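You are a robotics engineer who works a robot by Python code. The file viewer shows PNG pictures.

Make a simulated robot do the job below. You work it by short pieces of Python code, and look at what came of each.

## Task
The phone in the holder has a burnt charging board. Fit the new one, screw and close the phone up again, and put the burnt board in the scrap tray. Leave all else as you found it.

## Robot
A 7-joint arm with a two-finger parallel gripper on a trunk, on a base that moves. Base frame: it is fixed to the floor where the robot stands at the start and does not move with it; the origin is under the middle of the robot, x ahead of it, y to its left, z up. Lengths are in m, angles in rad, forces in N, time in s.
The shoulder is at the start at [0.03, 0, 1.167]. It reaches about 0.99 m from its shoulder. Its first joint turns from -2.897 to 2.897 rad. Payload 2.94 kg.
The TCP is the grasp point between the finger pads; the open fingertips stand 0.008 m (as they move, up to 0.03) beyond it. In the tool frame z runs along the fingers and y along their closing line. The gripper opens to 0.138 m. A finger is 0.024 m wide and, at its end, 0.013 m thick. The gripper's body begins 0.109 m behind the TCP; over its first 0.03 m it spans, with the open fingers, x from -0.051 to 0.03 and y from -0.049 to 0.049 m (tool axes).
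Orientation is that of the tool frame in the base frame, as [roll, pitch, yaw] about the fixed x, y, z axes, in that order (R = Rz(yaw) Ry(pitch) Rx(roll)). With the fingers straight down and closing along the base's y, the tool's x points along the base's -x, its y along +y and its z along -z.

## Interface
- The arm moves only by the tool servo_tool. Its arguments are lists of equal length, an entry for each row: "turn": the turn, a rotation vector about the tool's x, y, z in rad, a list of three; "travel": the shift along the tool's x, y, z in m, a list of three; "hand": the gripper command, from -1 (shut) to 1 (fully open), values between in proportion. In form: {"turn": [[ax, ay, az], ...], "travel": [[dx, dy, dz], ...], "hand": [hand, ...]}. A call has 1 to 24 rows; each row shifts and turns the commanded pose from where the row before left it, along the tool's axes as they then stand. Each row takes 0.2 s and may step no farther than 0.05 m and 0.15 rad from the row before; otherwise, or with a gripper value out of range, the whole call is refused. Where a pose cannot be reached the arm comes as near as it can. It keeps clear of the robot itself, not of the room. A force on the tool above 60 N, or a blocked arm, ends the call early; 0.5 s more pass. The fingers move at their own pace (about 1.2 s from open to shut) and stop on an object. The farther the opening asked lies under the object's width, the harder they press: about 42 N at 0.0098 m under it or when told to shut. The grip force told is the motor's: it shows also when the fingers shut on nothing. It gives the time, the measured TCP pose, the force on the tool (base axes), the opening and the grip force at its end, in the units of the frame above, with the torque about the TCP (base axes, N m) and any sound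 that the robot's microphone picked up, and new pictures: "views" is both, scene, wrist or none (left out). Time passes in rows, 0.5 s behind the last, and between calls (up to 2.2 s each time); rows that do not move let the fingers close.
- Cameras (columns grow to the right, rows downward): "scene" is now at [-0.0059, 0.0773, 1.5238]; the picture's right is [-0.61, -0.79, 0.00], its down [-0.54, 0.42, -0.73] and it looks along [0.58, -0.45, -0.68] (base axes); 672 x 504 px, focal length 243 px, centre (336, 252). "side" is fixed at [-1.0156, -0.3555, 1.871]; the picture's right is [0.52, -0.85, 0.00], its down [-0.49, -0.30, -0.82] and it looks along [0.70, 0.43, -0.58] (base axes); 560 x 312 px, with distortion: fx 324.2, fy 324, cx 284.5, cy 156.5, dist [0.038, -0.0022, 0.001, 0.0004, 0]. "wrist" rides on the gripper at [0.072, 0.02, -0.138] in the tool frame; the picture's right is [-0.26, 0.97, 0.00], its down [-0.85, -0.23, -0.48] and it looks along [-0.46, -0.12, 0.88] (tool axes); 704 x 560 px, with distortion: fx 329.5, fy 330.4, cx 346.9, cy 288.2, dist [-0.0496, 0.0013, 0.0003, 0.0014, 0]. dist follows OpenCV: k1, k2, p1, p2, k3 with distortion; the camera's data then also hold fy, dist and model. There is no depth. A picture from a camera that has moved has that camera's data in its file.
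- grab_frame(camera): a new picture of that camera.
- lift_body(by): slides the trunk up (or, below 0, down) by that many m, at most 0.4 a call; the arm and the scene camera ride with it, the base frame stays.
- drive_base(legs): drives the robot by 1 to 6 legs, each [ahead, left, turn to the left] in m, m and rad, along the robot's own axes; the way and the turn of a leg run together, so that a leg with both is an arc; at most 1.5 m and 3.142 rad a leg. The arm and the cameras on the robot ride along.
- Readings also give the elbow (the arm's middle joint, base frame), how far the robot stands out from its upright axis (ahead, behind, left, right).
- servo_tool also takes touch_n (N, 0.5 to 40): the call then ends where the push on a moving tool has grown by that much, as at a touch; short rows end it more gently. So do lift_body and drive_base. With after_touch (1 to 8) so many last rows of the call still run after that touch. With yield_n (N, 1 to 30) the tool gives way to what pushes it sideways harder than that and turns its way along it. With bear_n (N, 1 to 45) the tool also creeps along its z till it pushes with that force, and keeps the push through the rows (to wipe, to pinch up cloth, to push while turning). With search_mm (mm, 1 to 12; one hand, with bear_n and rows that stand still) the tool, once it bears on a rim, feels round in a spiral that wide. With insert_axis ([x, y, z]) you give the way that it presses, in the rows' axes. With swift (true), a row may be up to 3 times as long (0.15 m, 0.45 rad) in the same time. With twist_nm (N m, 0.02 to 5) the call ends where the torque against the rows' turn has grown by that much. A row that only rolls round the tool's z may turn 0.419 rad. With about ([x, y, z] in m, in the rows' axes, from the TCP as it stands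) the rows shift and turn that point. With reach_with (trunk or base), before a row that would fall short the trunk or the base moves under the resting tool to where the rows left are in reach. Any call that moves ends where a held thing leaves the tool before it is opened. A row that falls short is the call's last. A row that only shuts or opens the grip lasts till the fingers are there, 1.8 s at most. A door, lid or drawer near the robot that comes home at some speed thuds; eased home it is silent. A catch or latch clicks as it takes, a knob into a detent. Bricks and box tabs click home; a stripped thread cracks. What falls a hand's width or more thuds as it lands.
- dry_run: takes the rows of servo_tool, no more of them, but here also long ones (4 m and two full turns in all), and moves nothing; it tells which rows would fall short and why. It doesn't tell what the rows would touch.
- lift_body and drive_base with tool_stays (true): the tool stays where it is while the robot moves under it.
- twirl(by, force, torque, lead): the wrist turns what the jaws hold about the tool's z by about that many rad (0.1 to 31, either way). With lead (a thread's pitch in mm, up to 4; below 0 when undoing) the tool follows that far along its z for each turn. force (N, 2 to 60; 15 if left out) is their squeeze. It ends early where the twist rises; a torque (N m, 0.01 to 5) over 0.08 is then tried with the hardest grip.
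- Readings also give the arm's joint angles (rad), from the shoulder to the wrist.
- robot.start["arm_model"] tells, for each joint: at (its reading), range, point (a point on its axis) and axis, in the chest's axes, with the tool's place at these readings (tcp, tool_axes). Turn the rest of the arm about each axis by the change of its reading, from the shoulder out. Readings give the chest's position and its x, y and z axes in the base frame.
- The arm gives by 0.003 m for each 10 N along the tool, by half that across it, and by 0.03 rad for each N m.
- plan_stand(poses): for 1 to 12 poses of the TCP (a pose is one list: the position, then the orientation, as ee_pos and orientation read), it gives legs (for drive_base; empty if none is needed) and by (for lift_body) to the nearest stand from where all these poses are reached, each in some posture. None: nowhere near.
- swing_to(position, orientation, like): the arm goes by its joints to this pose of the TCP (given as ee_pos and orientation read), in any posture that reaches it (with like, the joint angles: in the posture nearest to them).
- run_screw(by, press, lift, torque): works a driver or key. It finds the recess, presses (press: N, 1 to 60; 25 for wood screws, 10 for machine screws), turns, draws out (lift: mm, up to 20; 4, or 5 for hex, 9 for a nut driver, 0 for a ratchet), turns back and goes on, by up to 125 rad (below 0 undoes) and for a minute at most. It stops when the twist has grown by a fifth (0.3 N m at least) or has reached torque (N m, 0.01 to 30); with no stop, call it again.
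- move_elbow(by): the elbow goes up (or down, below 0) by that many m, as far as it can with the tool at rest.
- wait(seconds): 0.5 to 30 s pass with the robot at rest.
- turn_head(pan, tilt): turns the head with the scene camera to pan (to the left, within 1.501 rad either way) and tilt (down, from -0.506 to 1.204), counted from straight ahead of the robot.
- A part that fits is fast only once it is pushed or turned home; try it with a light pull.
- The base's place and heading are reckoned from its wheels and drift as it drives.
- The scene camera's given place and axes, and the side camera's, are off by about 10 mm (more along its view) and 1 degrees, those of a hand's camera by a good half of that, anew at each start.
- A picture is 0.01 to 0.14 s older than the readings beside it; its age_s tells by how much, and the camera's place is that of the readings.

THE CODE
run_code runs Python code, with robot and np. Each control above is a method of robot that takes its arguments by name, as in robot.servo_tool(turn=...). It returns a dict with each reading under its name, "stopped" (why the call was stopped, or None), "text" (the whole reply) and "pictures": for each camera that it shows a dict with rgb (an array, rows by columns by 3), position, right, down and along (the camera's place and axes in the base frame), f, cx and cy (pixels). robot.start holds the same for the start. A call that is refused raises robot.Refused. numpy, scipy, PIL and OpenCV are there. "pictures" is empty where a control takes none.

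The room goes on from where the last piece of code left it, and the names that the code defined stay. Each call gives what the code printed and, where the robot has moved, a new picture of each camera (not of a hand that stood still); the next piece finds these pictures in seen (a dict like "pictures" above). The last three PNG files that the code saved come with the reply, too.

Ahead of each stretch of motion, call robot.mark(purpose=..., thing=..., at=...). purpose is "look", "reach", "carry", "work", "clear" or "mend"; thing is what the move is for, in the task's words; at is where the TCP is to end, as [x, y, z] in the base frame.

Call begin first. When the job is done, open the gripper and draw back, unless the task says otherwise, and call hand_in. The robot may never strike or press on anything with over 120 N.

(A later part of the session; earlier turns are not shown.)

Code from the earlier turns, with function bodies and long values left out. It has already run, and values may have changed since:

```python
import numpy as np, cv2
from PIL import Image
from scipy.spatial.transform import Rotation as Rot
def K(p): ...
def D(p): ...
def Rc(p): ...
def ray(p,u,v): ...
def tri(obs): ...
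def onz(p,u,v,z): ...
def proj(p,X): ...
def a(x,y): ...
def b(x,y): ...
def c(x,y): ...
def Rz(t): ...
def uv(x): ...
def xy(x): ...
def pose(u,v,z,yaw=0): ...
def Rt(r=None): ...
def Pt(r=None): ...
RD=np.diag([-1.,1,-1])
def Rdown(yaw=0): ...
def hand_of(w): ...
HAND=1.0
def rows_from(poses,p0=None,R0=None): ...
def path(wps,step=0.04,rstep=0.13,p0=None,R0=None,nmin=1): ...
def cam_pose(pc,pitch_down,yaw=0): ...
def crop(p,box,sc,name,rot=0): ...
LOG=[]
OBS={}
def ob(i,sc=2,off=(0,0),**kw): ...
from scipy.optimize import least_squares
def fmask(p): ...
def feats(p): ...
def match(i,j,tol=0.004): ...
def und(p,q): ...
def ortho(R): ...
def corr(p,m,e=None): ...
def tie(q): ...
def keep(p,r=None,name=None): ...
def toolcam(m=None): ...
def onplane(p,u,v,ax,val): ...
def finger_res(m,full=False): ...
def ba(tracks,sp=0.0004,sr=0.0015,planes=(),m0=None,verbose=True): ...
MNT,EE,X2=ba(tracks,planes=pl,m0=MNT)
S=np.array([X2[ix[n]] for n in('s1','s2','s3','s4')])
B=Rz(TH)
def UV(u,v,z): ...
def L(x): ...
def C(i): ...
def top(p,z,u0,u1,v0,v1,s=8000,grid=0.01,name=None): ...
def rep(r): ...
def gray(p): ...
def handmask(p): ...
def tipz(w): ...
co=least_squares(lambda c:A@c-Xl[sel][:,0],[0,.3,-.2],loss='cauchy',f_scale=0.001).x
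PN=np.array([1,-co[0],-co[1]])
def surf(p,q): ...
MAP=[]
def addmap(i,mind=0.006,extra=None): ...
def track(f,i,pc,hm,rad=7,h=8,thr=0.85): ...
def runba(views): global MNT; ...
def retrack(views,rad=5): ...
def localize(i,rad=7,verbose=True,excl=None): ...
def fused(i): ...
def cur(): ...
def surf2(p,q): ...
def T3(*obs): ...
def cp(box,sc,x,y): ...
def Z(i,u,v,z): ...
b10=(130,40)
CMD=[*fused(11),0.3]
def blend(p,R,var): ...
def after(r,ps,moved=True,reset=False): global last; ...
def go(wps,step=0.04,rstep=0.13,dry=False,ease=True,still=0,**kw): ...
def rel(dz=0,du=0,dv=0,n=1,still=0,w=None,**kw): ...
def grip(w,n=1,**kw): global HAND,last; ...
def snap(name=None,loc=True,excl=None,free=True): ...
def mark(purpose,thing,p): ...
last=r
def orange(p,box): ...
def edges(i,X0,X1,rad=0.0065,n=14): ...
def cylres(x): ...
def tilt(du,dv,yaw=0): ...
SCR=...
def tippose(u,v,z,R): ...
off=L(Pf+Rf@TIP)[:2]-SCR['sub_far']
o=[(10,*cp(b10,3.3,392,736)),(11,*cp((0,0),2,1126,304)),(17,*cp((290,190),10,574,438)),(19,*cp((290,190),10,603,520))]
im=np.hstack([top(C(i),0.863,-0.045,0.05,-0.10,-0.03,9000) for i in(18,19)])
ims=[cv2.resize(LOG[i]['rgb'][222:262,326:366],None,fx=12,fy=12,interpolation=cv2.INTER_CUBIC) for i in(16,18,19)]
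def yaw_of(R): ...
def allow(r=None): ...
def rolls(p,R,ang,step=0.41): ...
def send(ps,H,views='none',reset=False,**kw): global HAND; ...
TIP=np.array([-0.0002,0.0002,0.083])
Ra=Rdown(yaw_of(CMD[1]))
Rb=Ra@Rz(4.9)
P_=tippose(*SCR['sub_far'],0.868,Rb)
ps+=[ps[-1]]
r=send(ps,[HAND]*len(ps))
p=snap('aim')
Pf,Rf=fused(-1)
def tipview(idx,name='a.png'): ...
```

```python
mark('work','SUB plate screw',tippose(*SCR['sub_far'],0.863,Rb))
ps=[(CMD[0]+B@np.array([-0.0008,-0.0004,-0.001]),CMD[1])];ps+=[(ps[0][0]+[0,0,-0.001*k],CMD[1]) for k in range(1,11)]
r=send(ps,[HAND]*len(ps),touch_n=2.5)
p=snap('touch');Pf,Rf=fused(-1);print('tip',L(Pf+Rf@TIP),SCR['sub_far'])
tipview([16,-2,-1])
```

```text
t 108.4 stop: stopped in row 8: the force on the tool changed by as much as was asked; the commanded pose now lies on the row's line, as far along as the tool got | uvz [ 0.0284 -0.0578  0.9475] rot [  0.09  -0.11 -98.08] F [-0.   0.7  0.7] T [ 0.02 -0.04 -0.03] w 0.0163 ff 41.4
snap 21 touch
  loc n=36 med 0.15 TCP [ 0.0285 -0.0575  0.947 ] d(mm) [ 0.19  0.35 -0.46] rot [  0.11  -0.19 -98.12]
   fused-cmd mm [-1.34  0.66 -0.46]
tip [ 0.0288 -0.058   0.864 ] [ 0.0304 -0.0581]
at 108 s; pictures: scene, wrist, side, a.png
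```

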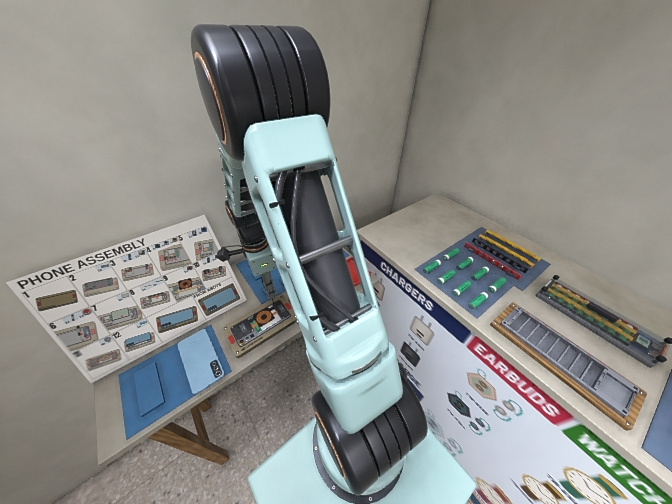

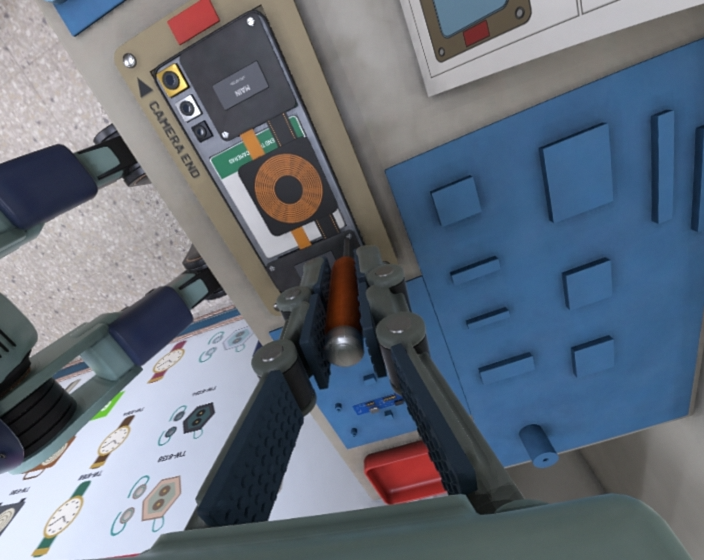

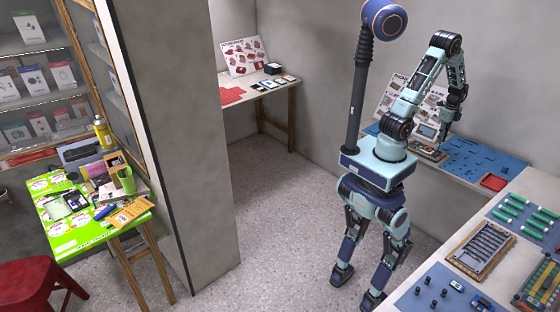

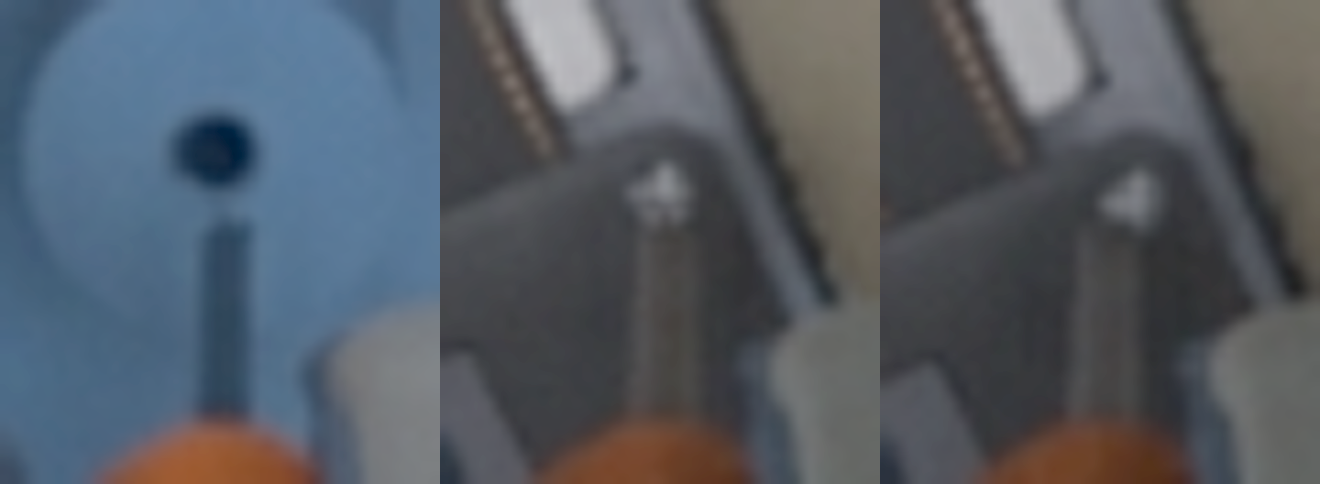

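```python
ps=[(CMD[0]+B@np.array([0.0017*k/4,0,0]),CMD[1]) for k in range(1,5)];ps+=[ps[-1]]*3
c0=CMD[0].copy()
r=send(ps,[HAND]*len(ps),bear_n=3)
p=snap('slid');Pf,Rf=fused(-1);print('tip',L(Pf+Rf@TIP),SCR['sub_far'])
tipview([-2,-1])
```

```text
t 110.0 stop: None | uvz [ 0.0302 -0.0571  0.9474] rot [ -0.03  -0.11 -98.08] F [-0.7 -0.   2.7] T [0.   0.06 0.  ] w 0.0163 ff 41.5
   > mean force: [-0.65, 0.32, 2.76]
snap 22 slid
  loc n=36 med 0.17 TCP [ 0.0301 -0.0567  0.947 ] d(mm) [-0.14  0.4  -0.4 ] rot [  0.    -0.23 -98.11]
   fused-cmd mm [-1.48  1.39 -0.5 ]
tip [ 0.0302 -0.0573  0.864 ] [ 0.0304 -0.0581]
at 110 s; pictures: scene, wrist, side, a.png
```

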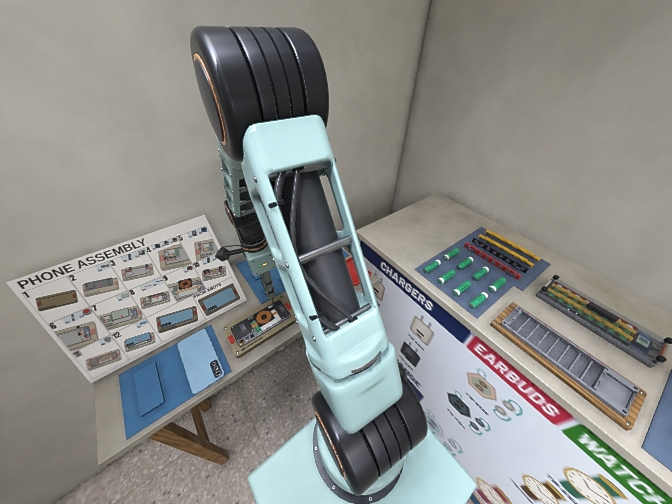

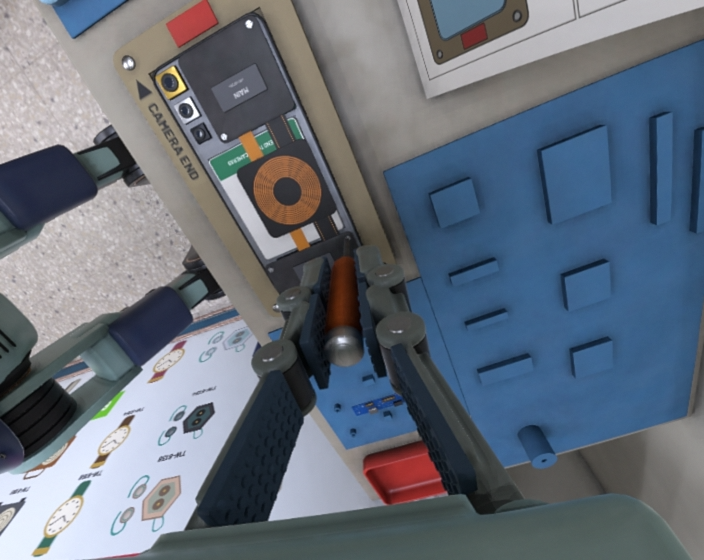

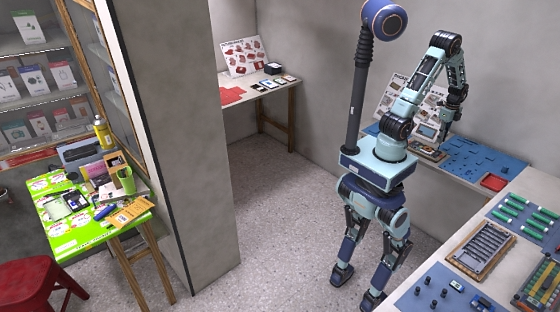

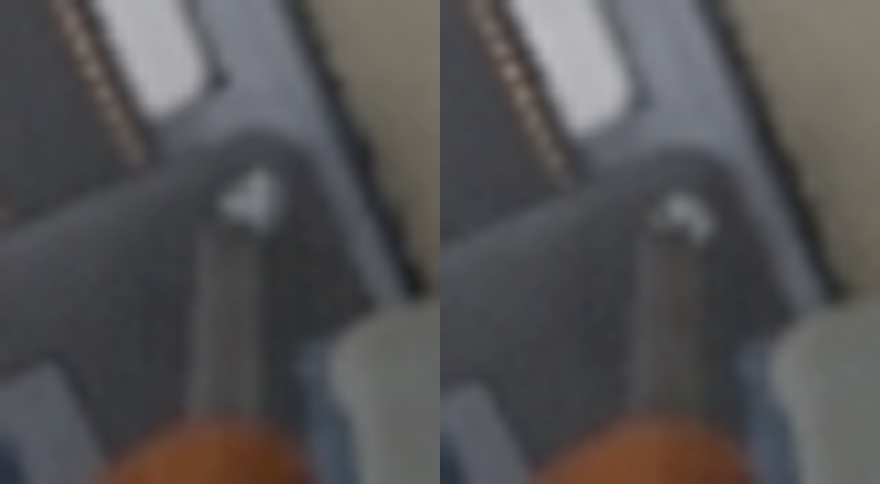

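```python
P1=CMD[0]+B@np.array([0.0002,-0.0008,0])
ps=[((CMD[0]+P1)/2,CMD[1]),(P1,CMD[1]),(P1,CMD[1])]+rolls(P1,CMD[1],-1.75,0.22);ps+=[ps[-1]]*2
r=send(ps,[HAND]*len(ps),bear_n=6);print(allow(),r['joint angles'])
p=snap('turned');Pf,Rf=fused(-1);print('tip',L(Pf+Rf@TIP),SCR['sub_far'])
tipview([-2,-1])
```

```text
t 112.8 stop: None | uvz [ 0.0308 -0.058   0.9464] rot [-0.03  0.29  2.13] F [-1.2  2.1  4.3] T [0.1  0.12 0.01] w 0.0163 ff 41.5
   > mean force: [-0.43, 1.3, 5.85]
(4.014, -3.84) [0.442, 0.517, 0.424, 1.986, -0.323, 0.707, 0.143]
snap 23 turned
  loc n=41 med 0.13 TCP [ 0.0308 -0.0572  0.9472] d(mm) [-0.01  0.85  0.76] rot [-0.33  0.27  2.09]
   fused-cmd mm [-0.97  1.77 -0.34]
tip [ 0.0306 -0.0575  0.8642] [ 0.0304 -0.0581]
at 113 s; pictures: scene, wrist, side, a.png
```

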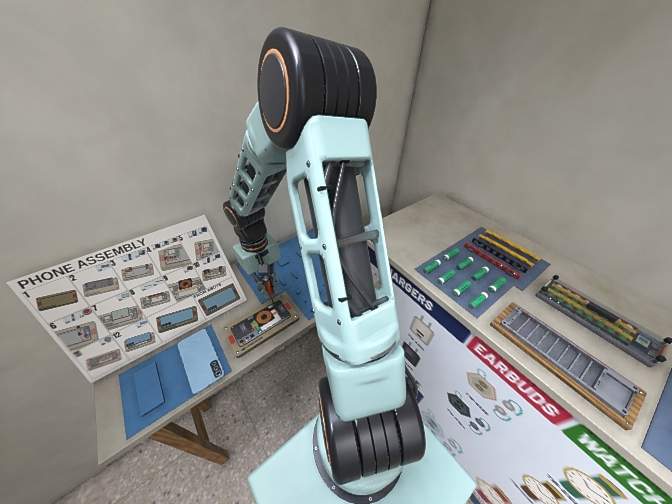

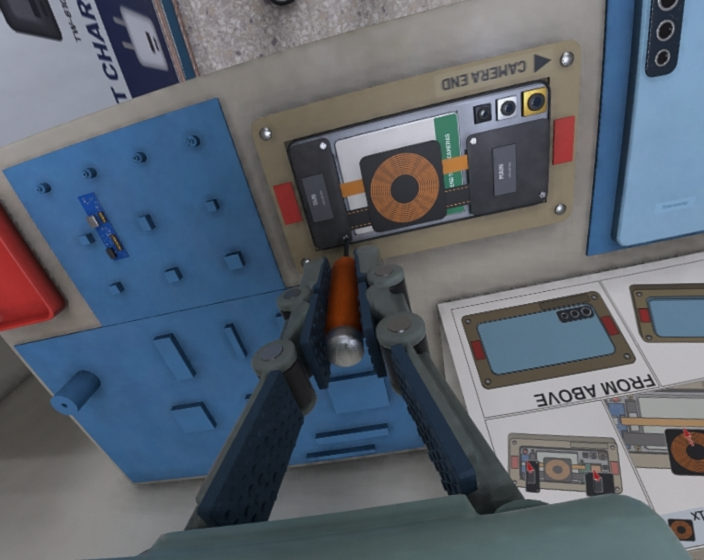

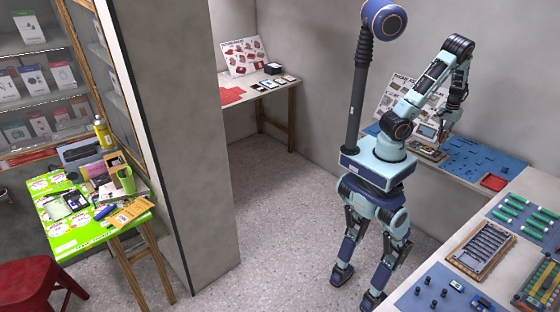

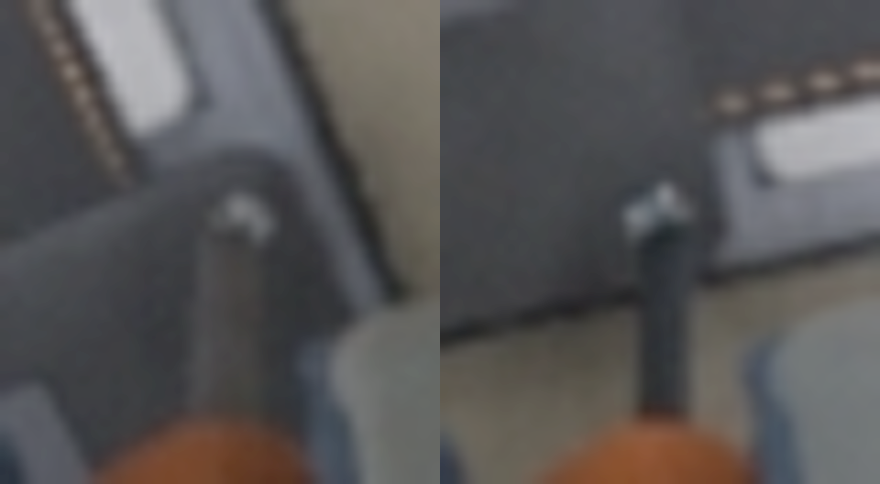

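```python
ps=[(CMD[0],CMD[1])]*2+rolls(CMD[0],CMD[1],-1.6,0.16);ps+=[ps[-1]]*3
r=send(ps,[HAND]*len(ps),bear_n=2.5);print(allow(),r['joint angles'])
p=snap('turned2');Pf,Rf=fused(-1);print('tip',L(Pf+Rf@TIP),SCR['sub_far'])
tipview([-2,-1])
```

```text
t 116.1 stop: None | uvz [ 0.0302 -0.0593  0.946 ] rot [ 0.02 -0.06 93.87] F [-0.2 -0.6  0.3] T [ 0.01 -0.02 -0.01] w 0.0163 ff 41.4
   > mean force: [-0.25, 0.17, 2.42]
   meas-cmd mm [-1.63 -0.33 -1.5 ]
(5.585, -2.094) [0.721, 0.614, 0.778, 1.993, -0.609, 0.782, -1.225]
snap 24 turned2
  localize: too few 1
tip [ 0.03   -0.0589  0.863 ] [ 0.0304 -0.0581]
at 116 s; pictures: scene, wrist, side, a.png
```

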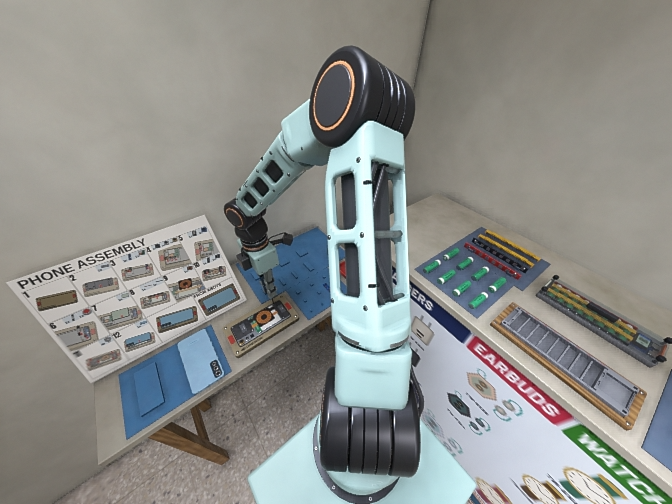

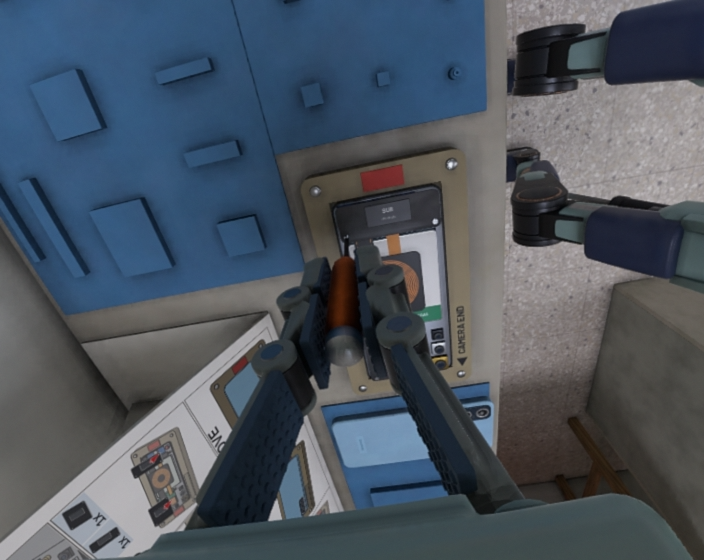

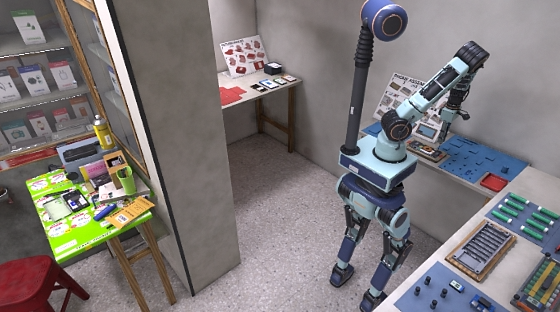

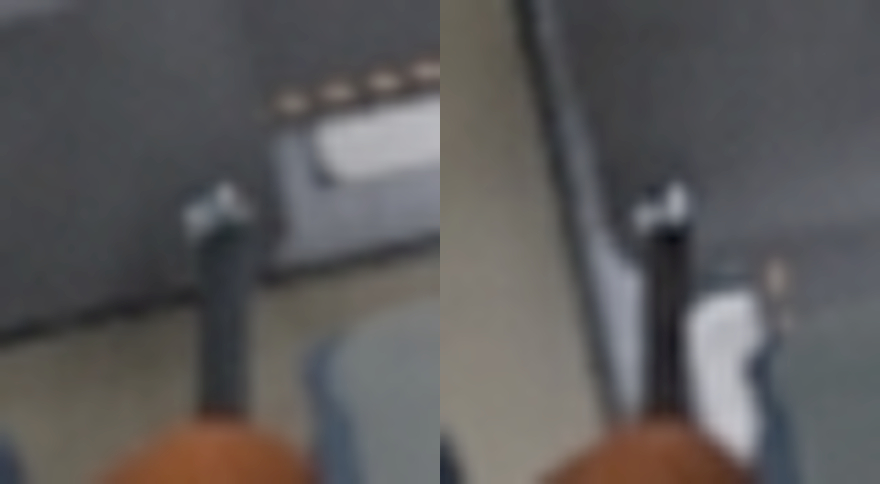

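```python
def track(f,i,pc,hm,rad=7,h=7,thr=0.85):
    X=f['X'];c=(X-pc['position'])@Rc(pc)
    if c[2]<0.05 or np.hypot(c[0],c[1])/c[2]>1.45: return None
    q=proj(pc,X)[0];qi=np.round(q).astype(int);m=h+rad
    if not(m<=qi[0]<704-m and m<=qi[1]<560-m) or hm[qi[1]-h+2:qi[1]+h-1,qi[0]-h+2:qi[0]+h-1].any(): return None
    def cost(j):
        a_=CC(j)['position']-X;b_=pc['position']-X;na,nb=np.linalg.norm(a_),np.linalg.norm(b_)
        return np.arccos(np.clip(a_@b_/na/nb,-1,1))+0.4*abs(np.log(na/nb))-(0.15 if j==f['ref'] else 0)
    cand=[j for j in f['obs'] if j!=i and j in KEY]
    if not cand: return None
    j=min(cand,key=cost);pr=CC(j)
    if cost(j)>(0.55 if f['kind']=='mat' else 1.3): return None
    n=f['n'];e1=np.cross(n,[0.3,1,0.1]);e1/=np.linalg.norm(e1);e2=np.cross(n,e1);P3=np.array([X,X+e1*0.002,X+e2*0.002])
    a_=proj(pc,P3);b_=proj(pr,P3);Am=(b_[1:]-b_[0]).T@np.linalg.inv((a_[1:]-a_[0]).T)
    sv=np.linalg.svd(Am)[1]
    if sv[0]>2.2 or sv[1]<0.42: return None
    M=np.c_[Am,f['obs'][j]-Am@[h,h]];T=cv2.warpAffine(chan(LOG[j]),M,(2*h+1,2*h+1),flags=cv2.INTER_CUBIC|cv2.WARP_INVERSE_MAP)
    Sx=chan(LOG[i])[qi[1]-m:qi[1]+m+1,qi[0]-m:qi[0]+m+1];r=cv2.matchTemplate(Sx,T,cv2.TM_CCOEFF_NORMED)
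    y,x=np.unravel_index(r.argmax(),r.shape)
    if r[y,x]<thr or not(0<x<2*rad and 0<y<2*rad): return None
    gx=(r[y,x+1]-r[y,x-1])/2;gy=(r[y+1,x]-r[y-1,x])/2;Hs=np.array([[r[y,x+1]+r[y,x-1]-2*r[y,x],(r[y+1,x+1]+r[y-1,x-1]-r[y+1,x-1]-r[y-1,x+1])/4],[0,r[y+1,x]+r[y-1,x]-2*r[y,x]]]);Hs[1,0]=Hs[0,1]
    ev=np.linalg.eigvalsh(-Hs)
    if ev[0]<0.008 or ev[0]<0.10*ev[1]: return None
    dd=-np.linalg.solve(Hs,[gx,gy])
    if np.abs(dd).max()>1: return None
    return qi+np.array([x-rad,y-rad])+dd
def chan(p):
    if 'ch' not in p: p['ch']=cv2.GaussianBlur(p['rgb'].astype('f4'),(0,0),0.6)
    return p['ch']
_CC={}
def CC(j):
    k=(j,MNT.tobytes(),EE[j].tobytes() if j in EE else 0)
    if k not in _CC: _CC[k]=C(j)
    return _CC[k]
def addmap(i,mind=0.003,extra=None):
    p=C(i);m=(~handmask(p)).astype('u1');m=cv2.erode(m,np.ones((11,11),'u1'));m[:10]=0;m[-10:]=0;m[:,:10]=0;m[:,-10:]=0
    ch=chan(LOG[i]);gx=cv2.Sobel(ch,-1,1,0)/8;gy=cv2.Sobel(ch,-1,0,1)/8;bl=lambda a:cv2.GaussianBlur(a.sum(2),(0,0),2.0)
    a_,b_,c_=bl(gx*gx),bl(gx*gy),bl(gy*gy);dd=np.sqrt(((a_-c_)/2)**2+b_**2);l0=(a_+c_)/2-dd;l1=(a_+c_)/2+dd
    pk=(l0==cv2.dilate(l0,np.ones((7,7))))&(l0>3)&(l0>0.12*l1)&(m>0);ys,xs=np.nonzero(pk);n=0
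    for k in np.argsort(-l0[ys,xs]):
        q=np.array([xs[k],ys[k]],float);s_=(extra or surf2)(p,q)
        if s_ is None: continue
        if s_[2]=='holder' and min(np.linalg.norm(s_[0][:2]-b_[:2]) for b_ in S)<0.0065: continue
        if any(i in f['obs'] and np.linalg.norm(f['obs'][i]-q)<(20 if s_[2]=='poster' else 5) for f in MAP): continue
        MAP.append(dict(X=s_[0],n=s_[1],kind=s_[2],ref=i,q=q,obs={i:q}));n+=1
    return n
KEY=[0,1,2,3,4,7,8,10,11,13,14,16,17,19,20,24]
MAP[:]=[f for f in MAP if f.get('ok')]
for f in MAP: f['obs']={i:q for i,q in f['obs'].items() if i in KEY or i==f['ref']}
OBS['s3'][24]=(451.6,164.0);OBS['s4'][24]=(316.2,190.2);OBS['s1'][24]=(461.0,374.2)
for i in(17,20,11,24,19,14,13):
    retrack([i],6);print('added',addmap(i))
retrack(KEY,7);Sb=runba(KEY);retrack(KEY,5);Sb=runba(KEY)
for i in(21,22,23,24): localize(i)
im=LOG[24]['rgb'].copy()
for f in MAP:
    if 24 in f['obs']: cv2.circle(im,tuple(int(x) for x in f['obs'][24]),2,(0,255,0) if f.get('ok') else (255,0,0),-1)
Image.fromarray(im).resize((1408,1120)).save('a.png')
```

```text
17 48 | 
added 49
20 39 | 
added 26
11 12 | 
added 49
24 28 | 
added 31
19 52 | 
added 32
14 1 | 
added 28
13 37 | 
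added 15
0 38 | 1 69 | 2 62 | 3 39 | 4 39 | 7 47 | 8 47 | 10 39 | 11 21 | 13 38 | 14 2 | 16 38 | 17 66 | 19 54 | 20 45 | 24 34 | 
mount [-0.0004 -0.0053  0.0024  0.0021 -0.0036 -0.001 ] sd [0.0006 0.0006 0.0007 0.0001 0.0003 0.0006] z [0.8561 0.856 ] med err 0.132 cost 343.7 
cam in tool [ 0.0753  0.0223 -0.1369] {0.0998: array([0.0209, 0.0119]), 0.138: array([0.0059, 0.0117])}
bolts [array([-0.046 ,  0.0936,  0.856 ]), array([0.046 , 0.0932, 0.856 ]), array([-0.0466, -0.0923,  0.856 ]), array([ 0.0451, -0.0928,  0.856 ])] good 151
0 44 | 1 82 | 2 79 | 3 48 | 4 41 | 7 47 | 8 50 | 10 40 | 11 18 | 13 38 | 14 3 | 16 39 | 17 63 | 19 51 | 20 44 | 24 34 | 
mount [-0.0002 -0.0056  0.0025  0.0022 -0.0035 -0.001 ] sd [0.0006 0.0006 0.0007 0.0001 0.0003 0.0006] z [0.8562 0.856 ] med err 0.158 cost 390.4 
cam in tool [ 0.0753  0.0223 -0.1369] {0.0998: array([0.0209, 0.0118]), 0.138: array([0.0058, 0.0117])}
bolts [array([-0.046 ,  0.0937,  0.856 ]), array([0.046 , 0.0932, 0.856 ]), array([-0.0466, -0.0922,  0.856 ]), array([ 0.0451, -0.0927,  0.856 ])] good 150
  loc n=47 med 0.14 TCP [ 0.0285 -0.0576  0.9468] d(mm) [ 0.16  0.2  -0.68] rot [  0.1   -0.2  -98.12]
  loc n=48 med 0.14 TCP [ 0.03   -0.0569  0.9468] d(mm) [-0.22  0.26 -0.63] rot [  0.02  -0.24 -98.11]
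  loc n=72 med 0.17 TCP [ 0.0308 -0.0571  0.9471] d(mm) [-0.05  0.87  0.69] rot [-0.34  0.26  2.06]
  loc n=25 med 0.21 TCP [ 0.0306 -0.0589  0.9467] d(mm) [0.47 0.38 0.66] rot [-0.13 -0.13 93.97]
at 116 s; pictures: a.png
```

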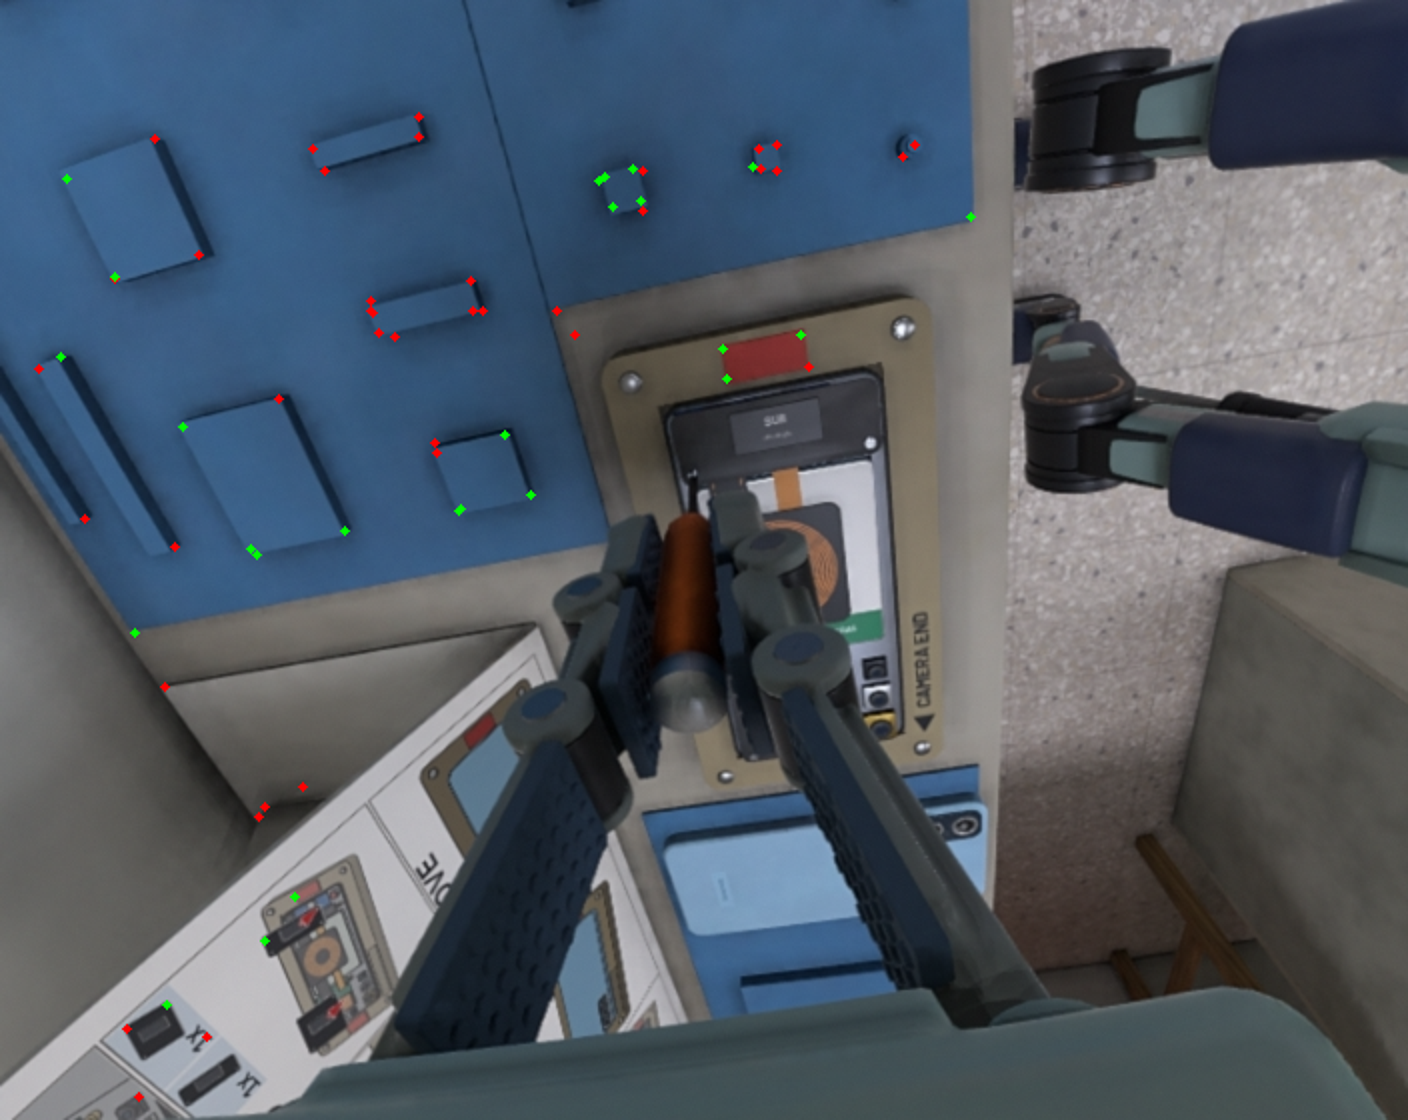

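```python
def where(name):
    p=snap(name);Pf,Rf=fused(-1);t=L(Pf+Rf@TIP);print('   tip',t,'off mm',((t[:2]-SCR[CURS])*1000).round(2));return t
CURS='sub_far'
ang=-(np.pi-yaw_of(CMD[1]))
ps=rolls(CMD[0],CMD[1],ang,0.3);ps+=[ps[-1]]
r=send(ps,[HAND]*len(ps),bear_n=5);t=where('stroke1 end')
def windback(ang,up=0.0035,down=0.0012,d=(0,0)):
    P0=CMD[0].copy();P1=P0+[0,0,up];R0=CMD[1];ps=[(P1,R0)]+rolls(P1,R0,ang);R1=ps[-1][1]
    P2=P1+B@np.array([d[0],d[1],-down]);ps+=[((P1+P2)/2,R1),(P2,R1)]
    return send(ps,[HAND]*len(ps))
r=windback(2*np.pi,up=0.0045,down=0.002);t=where('wound back')
tipview([-2,-1])
```

```text
t 117.9 stop: None | uvz [ 0.0305 -0.0593  0.946 ] rot [  0.03  -0.06 179.99] F [-0.4 -0.1  5. ] T [-0.04 -0.   -0.02] w 0.0163 ff 41.5
snap 25 stroke1 end
  loc n=29 med 0.24 TCP [ 0.0312 -0.0586  0.9472] d(mm) [0.75 0.65 1.22] rot [  0.03  -0.03 179.96]
   fused-cmd mm [0.15 0.46 0.38]
   tip [ 0.031  -0.0589  0.8642] off mm [ 0.58 -0.77]
t 122.2 stop: None | uvz [ 0.0288 -0.0585  0.9476] rot [  0.32   0.06 179.93] F [-0.2 -0.1 -0.1] T [-0.04 -0.02  0.01] w 0.0163 ff 41.6
   meas-cmd mm [-2.29  0.55 -1.74]
snap 26 wound back
  loc n=28 med 0.20 TCP [ 0.0304 -0.0587  0.9483] d(mm) [ 1.58 -0.16  0.65] rot [  0.26   0.15 179.95]
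   fused-cmd mm [ 0.05  0.2  -0.51]
   tip [ 0.0304 -0.0593  0.8653] off mm [-0.02 -1.17]
at 122 s; pictures: scene, wrist, side, a.png
```

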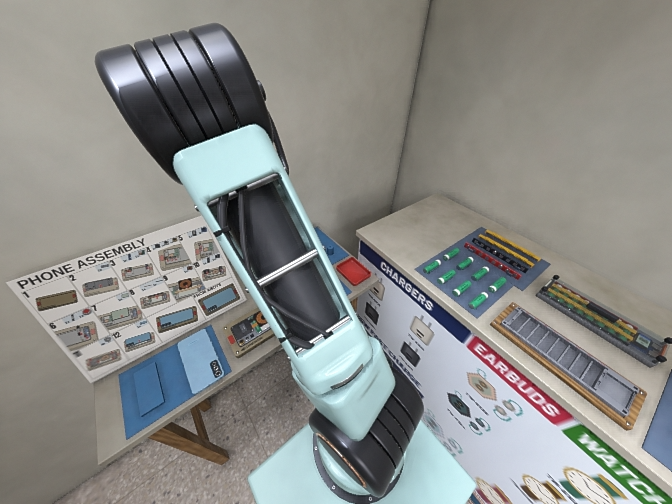

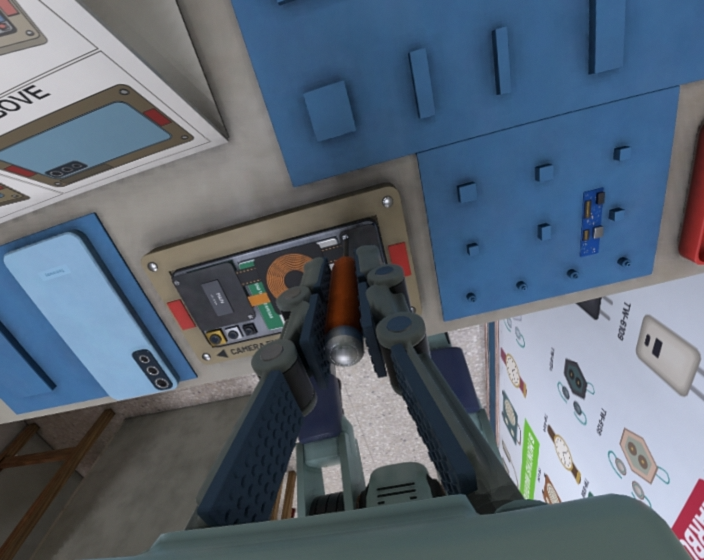

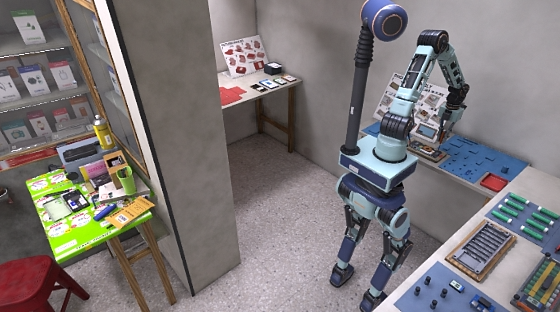

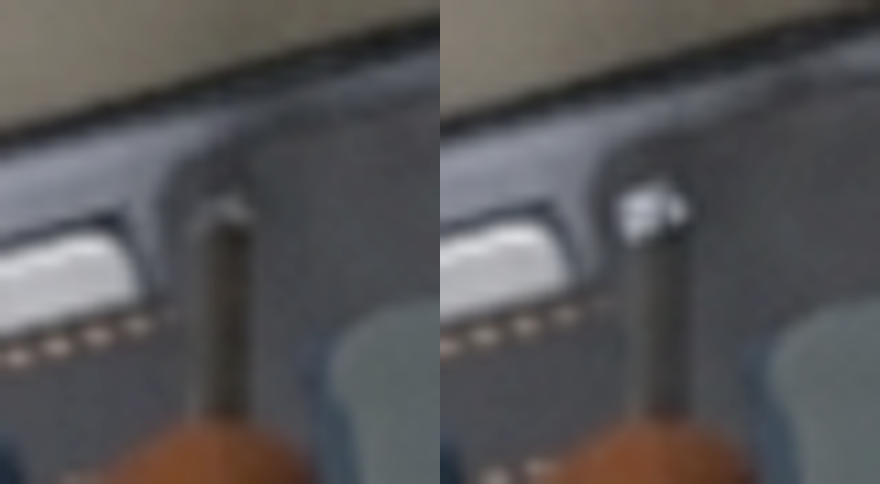

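```python
def stroke(ang,bear=5,d=(0,0),down=0.0012,step=0.4,**kw):
    P1=CMD[0]+B@np.array([d[0],d[1],-down]);ps=[(P1,CMD[1])]*3+rolls(P1,CMD[1],ang,step);ps+=[ps[-1]]*2
    r=send(ps,[HAND]*len(ps),bear_n=bear,**kw);return r
r=stroke(-2*np.pi,d=(0.0002,0.0005));t=where('stroke2 end')
tipview([-3,-2,-1])
def flowz(i,j):
    """camera shift between two pictures of like yaw, from dense features"""
    a_,b_=LOG[i],LOG[j];g1=cv2.cvtColor(a_['rgb'],cv2.COLOR_RGB2GRAY);g2=cv2.cvtColor(b_['rgb'],cv2.COLOR_RGB2GRAY)
    return a_,b_
print((uv(fused(-1)[0]-fused(-3)[0])*1000).round(2))
```

```text
t 126.8 stop: None | uvz [ 0.0292 -0.0577  0.9475] rot [  0.09   0.23 179.76] F [-0.6  0.9  4.7] T [ 0.05  0.01 -0.03] w 0.0163 ff 41.8
   > mean force: [-0.08, 0.98, 4.18]
snap 27 stroke2 end
  loc n=29 med 0.22 TCP [ 0.0307 -0.0582  0.9476] d(mm) [ 1.47 -0.56  0.15] rot [  0.02   0.37 179.68]
   fused-cmd mm [0.21 0.18 0.09]
   tip [ 0.0311 -0.0584  0.8646] off mm [ 0.65 -0.35]
[-0.5   0.4   0.43]
at 127 s; pictures: scene, wrist, side, a.png
```

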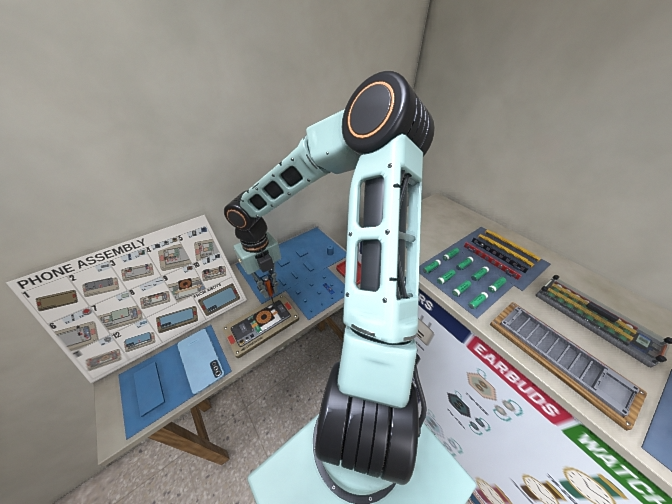

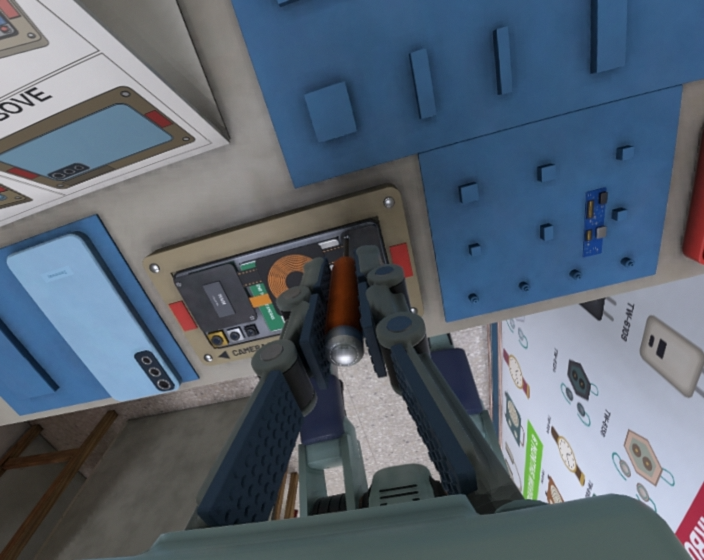

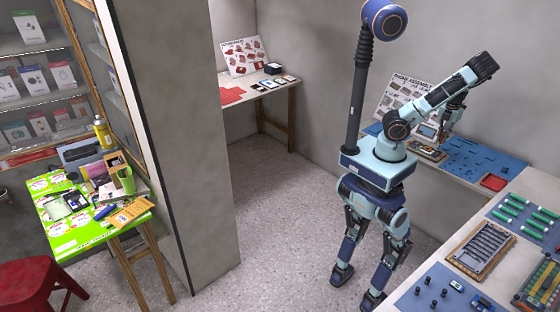

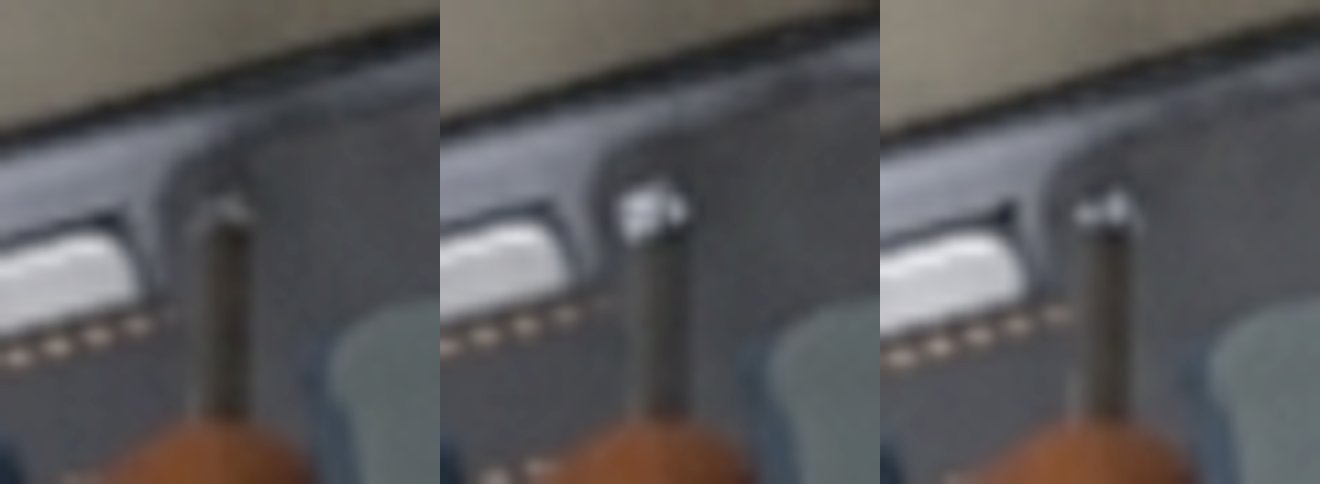

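```python
idx=[]
for k in range(2):
    r=windback(2*np.pi,up=0.0045,down=0.0018,d=(0,0.0002 if k==0 else 0))
    if r['stopped']: break
    t=where('wound back');idx.append(len(LOG)-1)
    r=stroke(-2*np.pi);t=where('stroke end');idx.append(len(LOG)-1)
    if r['stopped']: break
def tipview(idx,name='a.png',fx=None):
    fx=fx or min(11,1400//(40*len(idx)))
    ims=[cv2.resize(LOG[i]['rgb'][218:262,326:366],None,fx=fx,fy=fx,interpolation=cv2.INTER_CUBIC) for i in idx]
    Image.fromarray((255*(np.hstack(ims)/255.)**0.65).astype('u1')).save(name)
tipview(idx)
```

```text
t 131.1 stop: None | uvz [ 0.029  -0.0575  0.948 ] rot [   0.21   -0.11 -179.9 ] F [ 0.2 -1.3 -0.1] T [-0.01  0.01 -0.02] w 0.0163 ff 42.1
   meas-cmd mm [-1.51  0.67 -2.26]
snap 28 wound back
  loc n=30 med 0.24 TCP [ 0.031  -0.0581  0.9481] d(mm) [ 1.96 -0.54  0.14] rot [  0.18   0.04 180.  ]
   fused-cmd mm [ 0.88 -0.06 -1.47]
   tip [ 0.0308 -0.0585  0.8651] off mm [ 0.42 -0.43]
t 135.7 stop: None | uvz [ 0.0294 -0.0578  0.948 ] rot [   0.09    0.   -179.9 ] F [ 1.4 -0.3  4.2] T [-0.06 -0.03  0.01] w 0.0163 ff 41.7
   > mean force: [-0.28, -0.67, 4.59]
snap 29 stroke end
  loc n=29 med 0.23 TCP [ 0.0308 -0.0583  0.9482] d(mm) [ 1.42 -0.5   0.2 ] rot [  0.13   0.15 179.87]
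   fused-cmd mm [ 0.74 -0.31 -0.22]
   tip [ 0.0308 -0.0587  0.8652] off mm [ 0.44 -0.61]
t 139.8 stop: None | uvz [ 0.0296 -0.0581  0.9479] rot [  0.09   0.23 179.88] F [ 0.1 -0.1  1.6] T [ 0.01 -0.04  0.01] w 0.0163 ff 41.3
   meas-cmd mm [-0.49 -0.07 -3.22]
snap 30 wound back
  loc n=32 med 0.22 TCP [ 0.0298 -0.0585  0.9488] d(mm) [ 0.22 -0.42  0.94] rot [  0.14   0.28 179.88]
   fused-cmd mm [-0.15 -0.47 -1.45]
   tip [ 0.03   -0.0589  0.8658] off mm [-0.39 -0.8 ]
t 144.4 stop: None | uvz [ 0.0304 -0.0584  0.9482] rot [ -0.03  -0.06 179.93] F [ 0.1 -0.2  3.9] T [0.   0.02 0.03] w 0.0163 ff 41.4
   > mean force: [-0.17, -0.84, 4.78]
snap 31 stroke end
  loc n=32 med 0.26 TCP [ 0.0305 -0.0581  0.9483] d(mm) [0.08 0.33 0.13] rot [  0.21  -0.07 179.96]
   fused-cmd mm [ 0.56 -0.09 -0.76]
   tip [ 0.0302 -0.0586  0.8653] off mm [-0.19 -0.52]
at 144 s; pictures: scene, wrist, side, a.png
```

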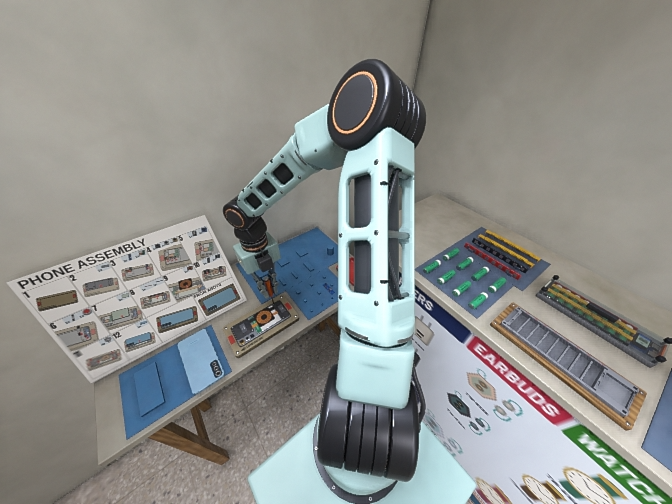

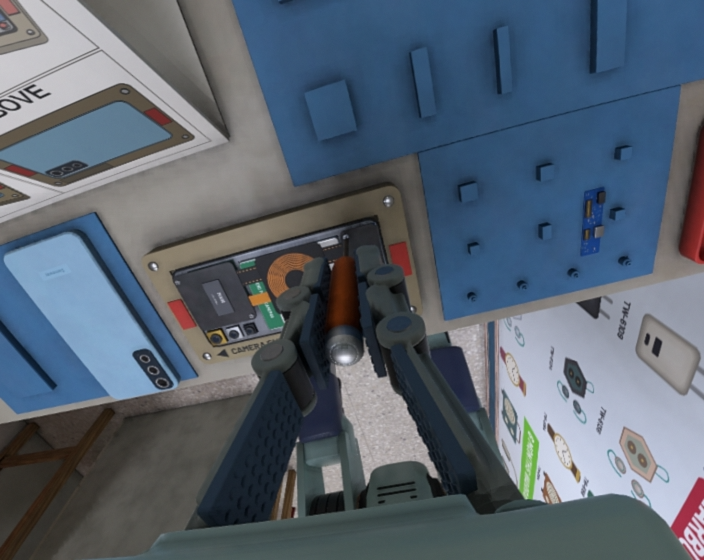

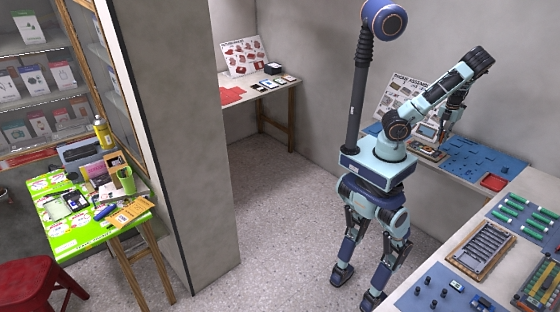

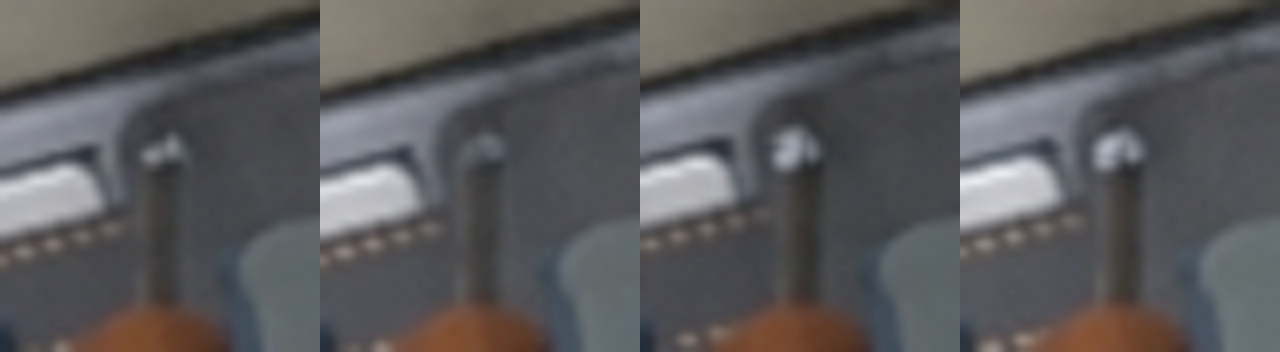

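```python
def depthpt(p,q):
    o,d=ray(p,*q);ol=L(o);dl=B.T@d
    t=(co[2]-PN@ol)/(PN@dl);x=ol+t*dl
    if t>0 and 0.85<x[2]<1.1 and 0.01<x[1]<0.42: return UV(*x)
    if dl[2]>-0.15: return None
    x=ol+dl*(0.859-ol[2])/dl[2]
    if abs(x[0])<0.054 and abs(x[1])<0.10: return UV(*x)
    x=ol+dl*(0.846-ol[2])/dl[2]
    if -0.085<x[0]<0.30 and -0.40<x[1]<0.38: return UV(*x)
    return None
def relpose(i,j,pt=None,excl=None,verbose=False):
    """where tool point pt (default TIP) is in picture j, less where it is in picture i; bench axes, mm"""
    i%=len(LOG);j%=len(LOG);pt=TIP if pt is None else pt
    a_,b_=C(i),C(j);m=~(handmask(a_)|handmask(b_))
    m[215:400,320:372]=False
    if excl is not None: m&=~excl
    m=cv2.erode(m.astype('u1'),np.ones((13,13),'u1'))
    def nz(p):
        g=cv2.GaussianBlur(gray(p),(0,0),0.7);mu=cv2.GaussianBlur(g,(0,0),5);return np.clip(128+170*(g-mu)/(mu+20),0,255).astype('u1')
    g1,g2=nz(LOG[i]),nz(LOG[j]);Q=cv2.goodFeaturesToTrack(g1,600,0.02,6,mask=m,blockSize=5).reshape(-1,2)
    X=[depthpt(a_,q) for q in Q];k=[n for n,x in enumerate(X) if x is not None];Q=Q[k];X=np.array([X[n] for n in k])
    Q2,st,_=cv2.calcOpticalFlowPyrLK(g1,g2,Q,proj(b_,X).astype('f4'),winSize=(13,13),maxLevel=1,flags=cv2.OPTFLOW_USE_INITIAL_FLOW,criteria=(3,50,0.001));st=st.ravel()>0;X=X[st];Q2=Q2[st]
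    f=lambda e:(proj(corr(LOG[j],MNT,e),X)-Q2).ravel()
    e=least_squares(f,EE.get(j,np.zeros(6)),loss='cauchy',f_scale=0.5,x_scale=1e-3).x;so=least_squares(f,e,loss='cauchy',f_scale=0.1,x_scale=1e-3)
    c=corr(LOG[j],MNT,so.x);tc=toolcam();R=Rc(c)@Rc(tc).T;P_=c['position']-R@tc['position'];Pi,Ri=fused(i)
    if verbose: print('n',len(X),'med',np.median(np.abs(so.fun)).round(3),'drot',np.degrees(uv(Rot.from_matrix(R@Ri.T).as_rotvec())).round(3))
    return (uv(P_+R@pt-Pi-Ri@pt)*1000).round(2)
for j in(19,26,27,28,29,30,31): print(j,LOG[j]['name'],relpose(25,j,verbose=True))
```

```text
n 151 med 0.151 drot [ 0.396 -0.681  2.718]
19 after undo 1 [4.02 1.66 2.86]
n 152 med 0.057 drot [-0.179 -0.181 -0.002]
26 wound back [-0.61 -0.47  1.02]
n 151 med 0.05 drot [ 0.032 -0.448 -0.291]
27 stroke2 end [0.06 0.35 0.42]
n 152 med 0.039 drot [-0.114 -0.092  0.042]
28 wound back [-0.14  0.31  0.88]
n 152 med 0.045 drot [-0.078 -0.234 -0.1  ]
29 stroke end [-0.17  0.08  0.95]
n 152 med 0.057 drot [-0.076 -0.347 -0.075]
30 wound back [-0.98 -0.12  1.61]
n 152 med 0.053 drot [-0.229  0.014  0.003]
31 stroke end [-0.76  0.3   1.04]
at 144 s; pictures: none, as the robot has not moved
```

```python
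r=rel(0.009,n=4,still=1);t=where('lifted');tipview([-2,-1])
```

```text
t 145.5 stop: None | uvz [ 0.0289 -0.0581  0.954 ] rot [  0.09   0.06 179.93] F [ 0.1  0.  -0.1] T [ 0.03 -0.01  0.  ] w 0.0163 ff 41.6
   meas-cmd mm [-1.09 -0.07 -4.09]
snap 32 lifted
  loc n=31 med 0.16 TCP [ 0.03   -0.0579  0.9545] d(mm) [1.13 0.19 0.53] rot [  0.06   0.09 180.  ]
   fused-cmd mm [ 0.31  0.14 -2.55]
   tip [ 0.0299 -0.0582  0.8715] off mm [-0.49 -0.09]
at 146 s; pictures: scene, wrist, side, a.png
```

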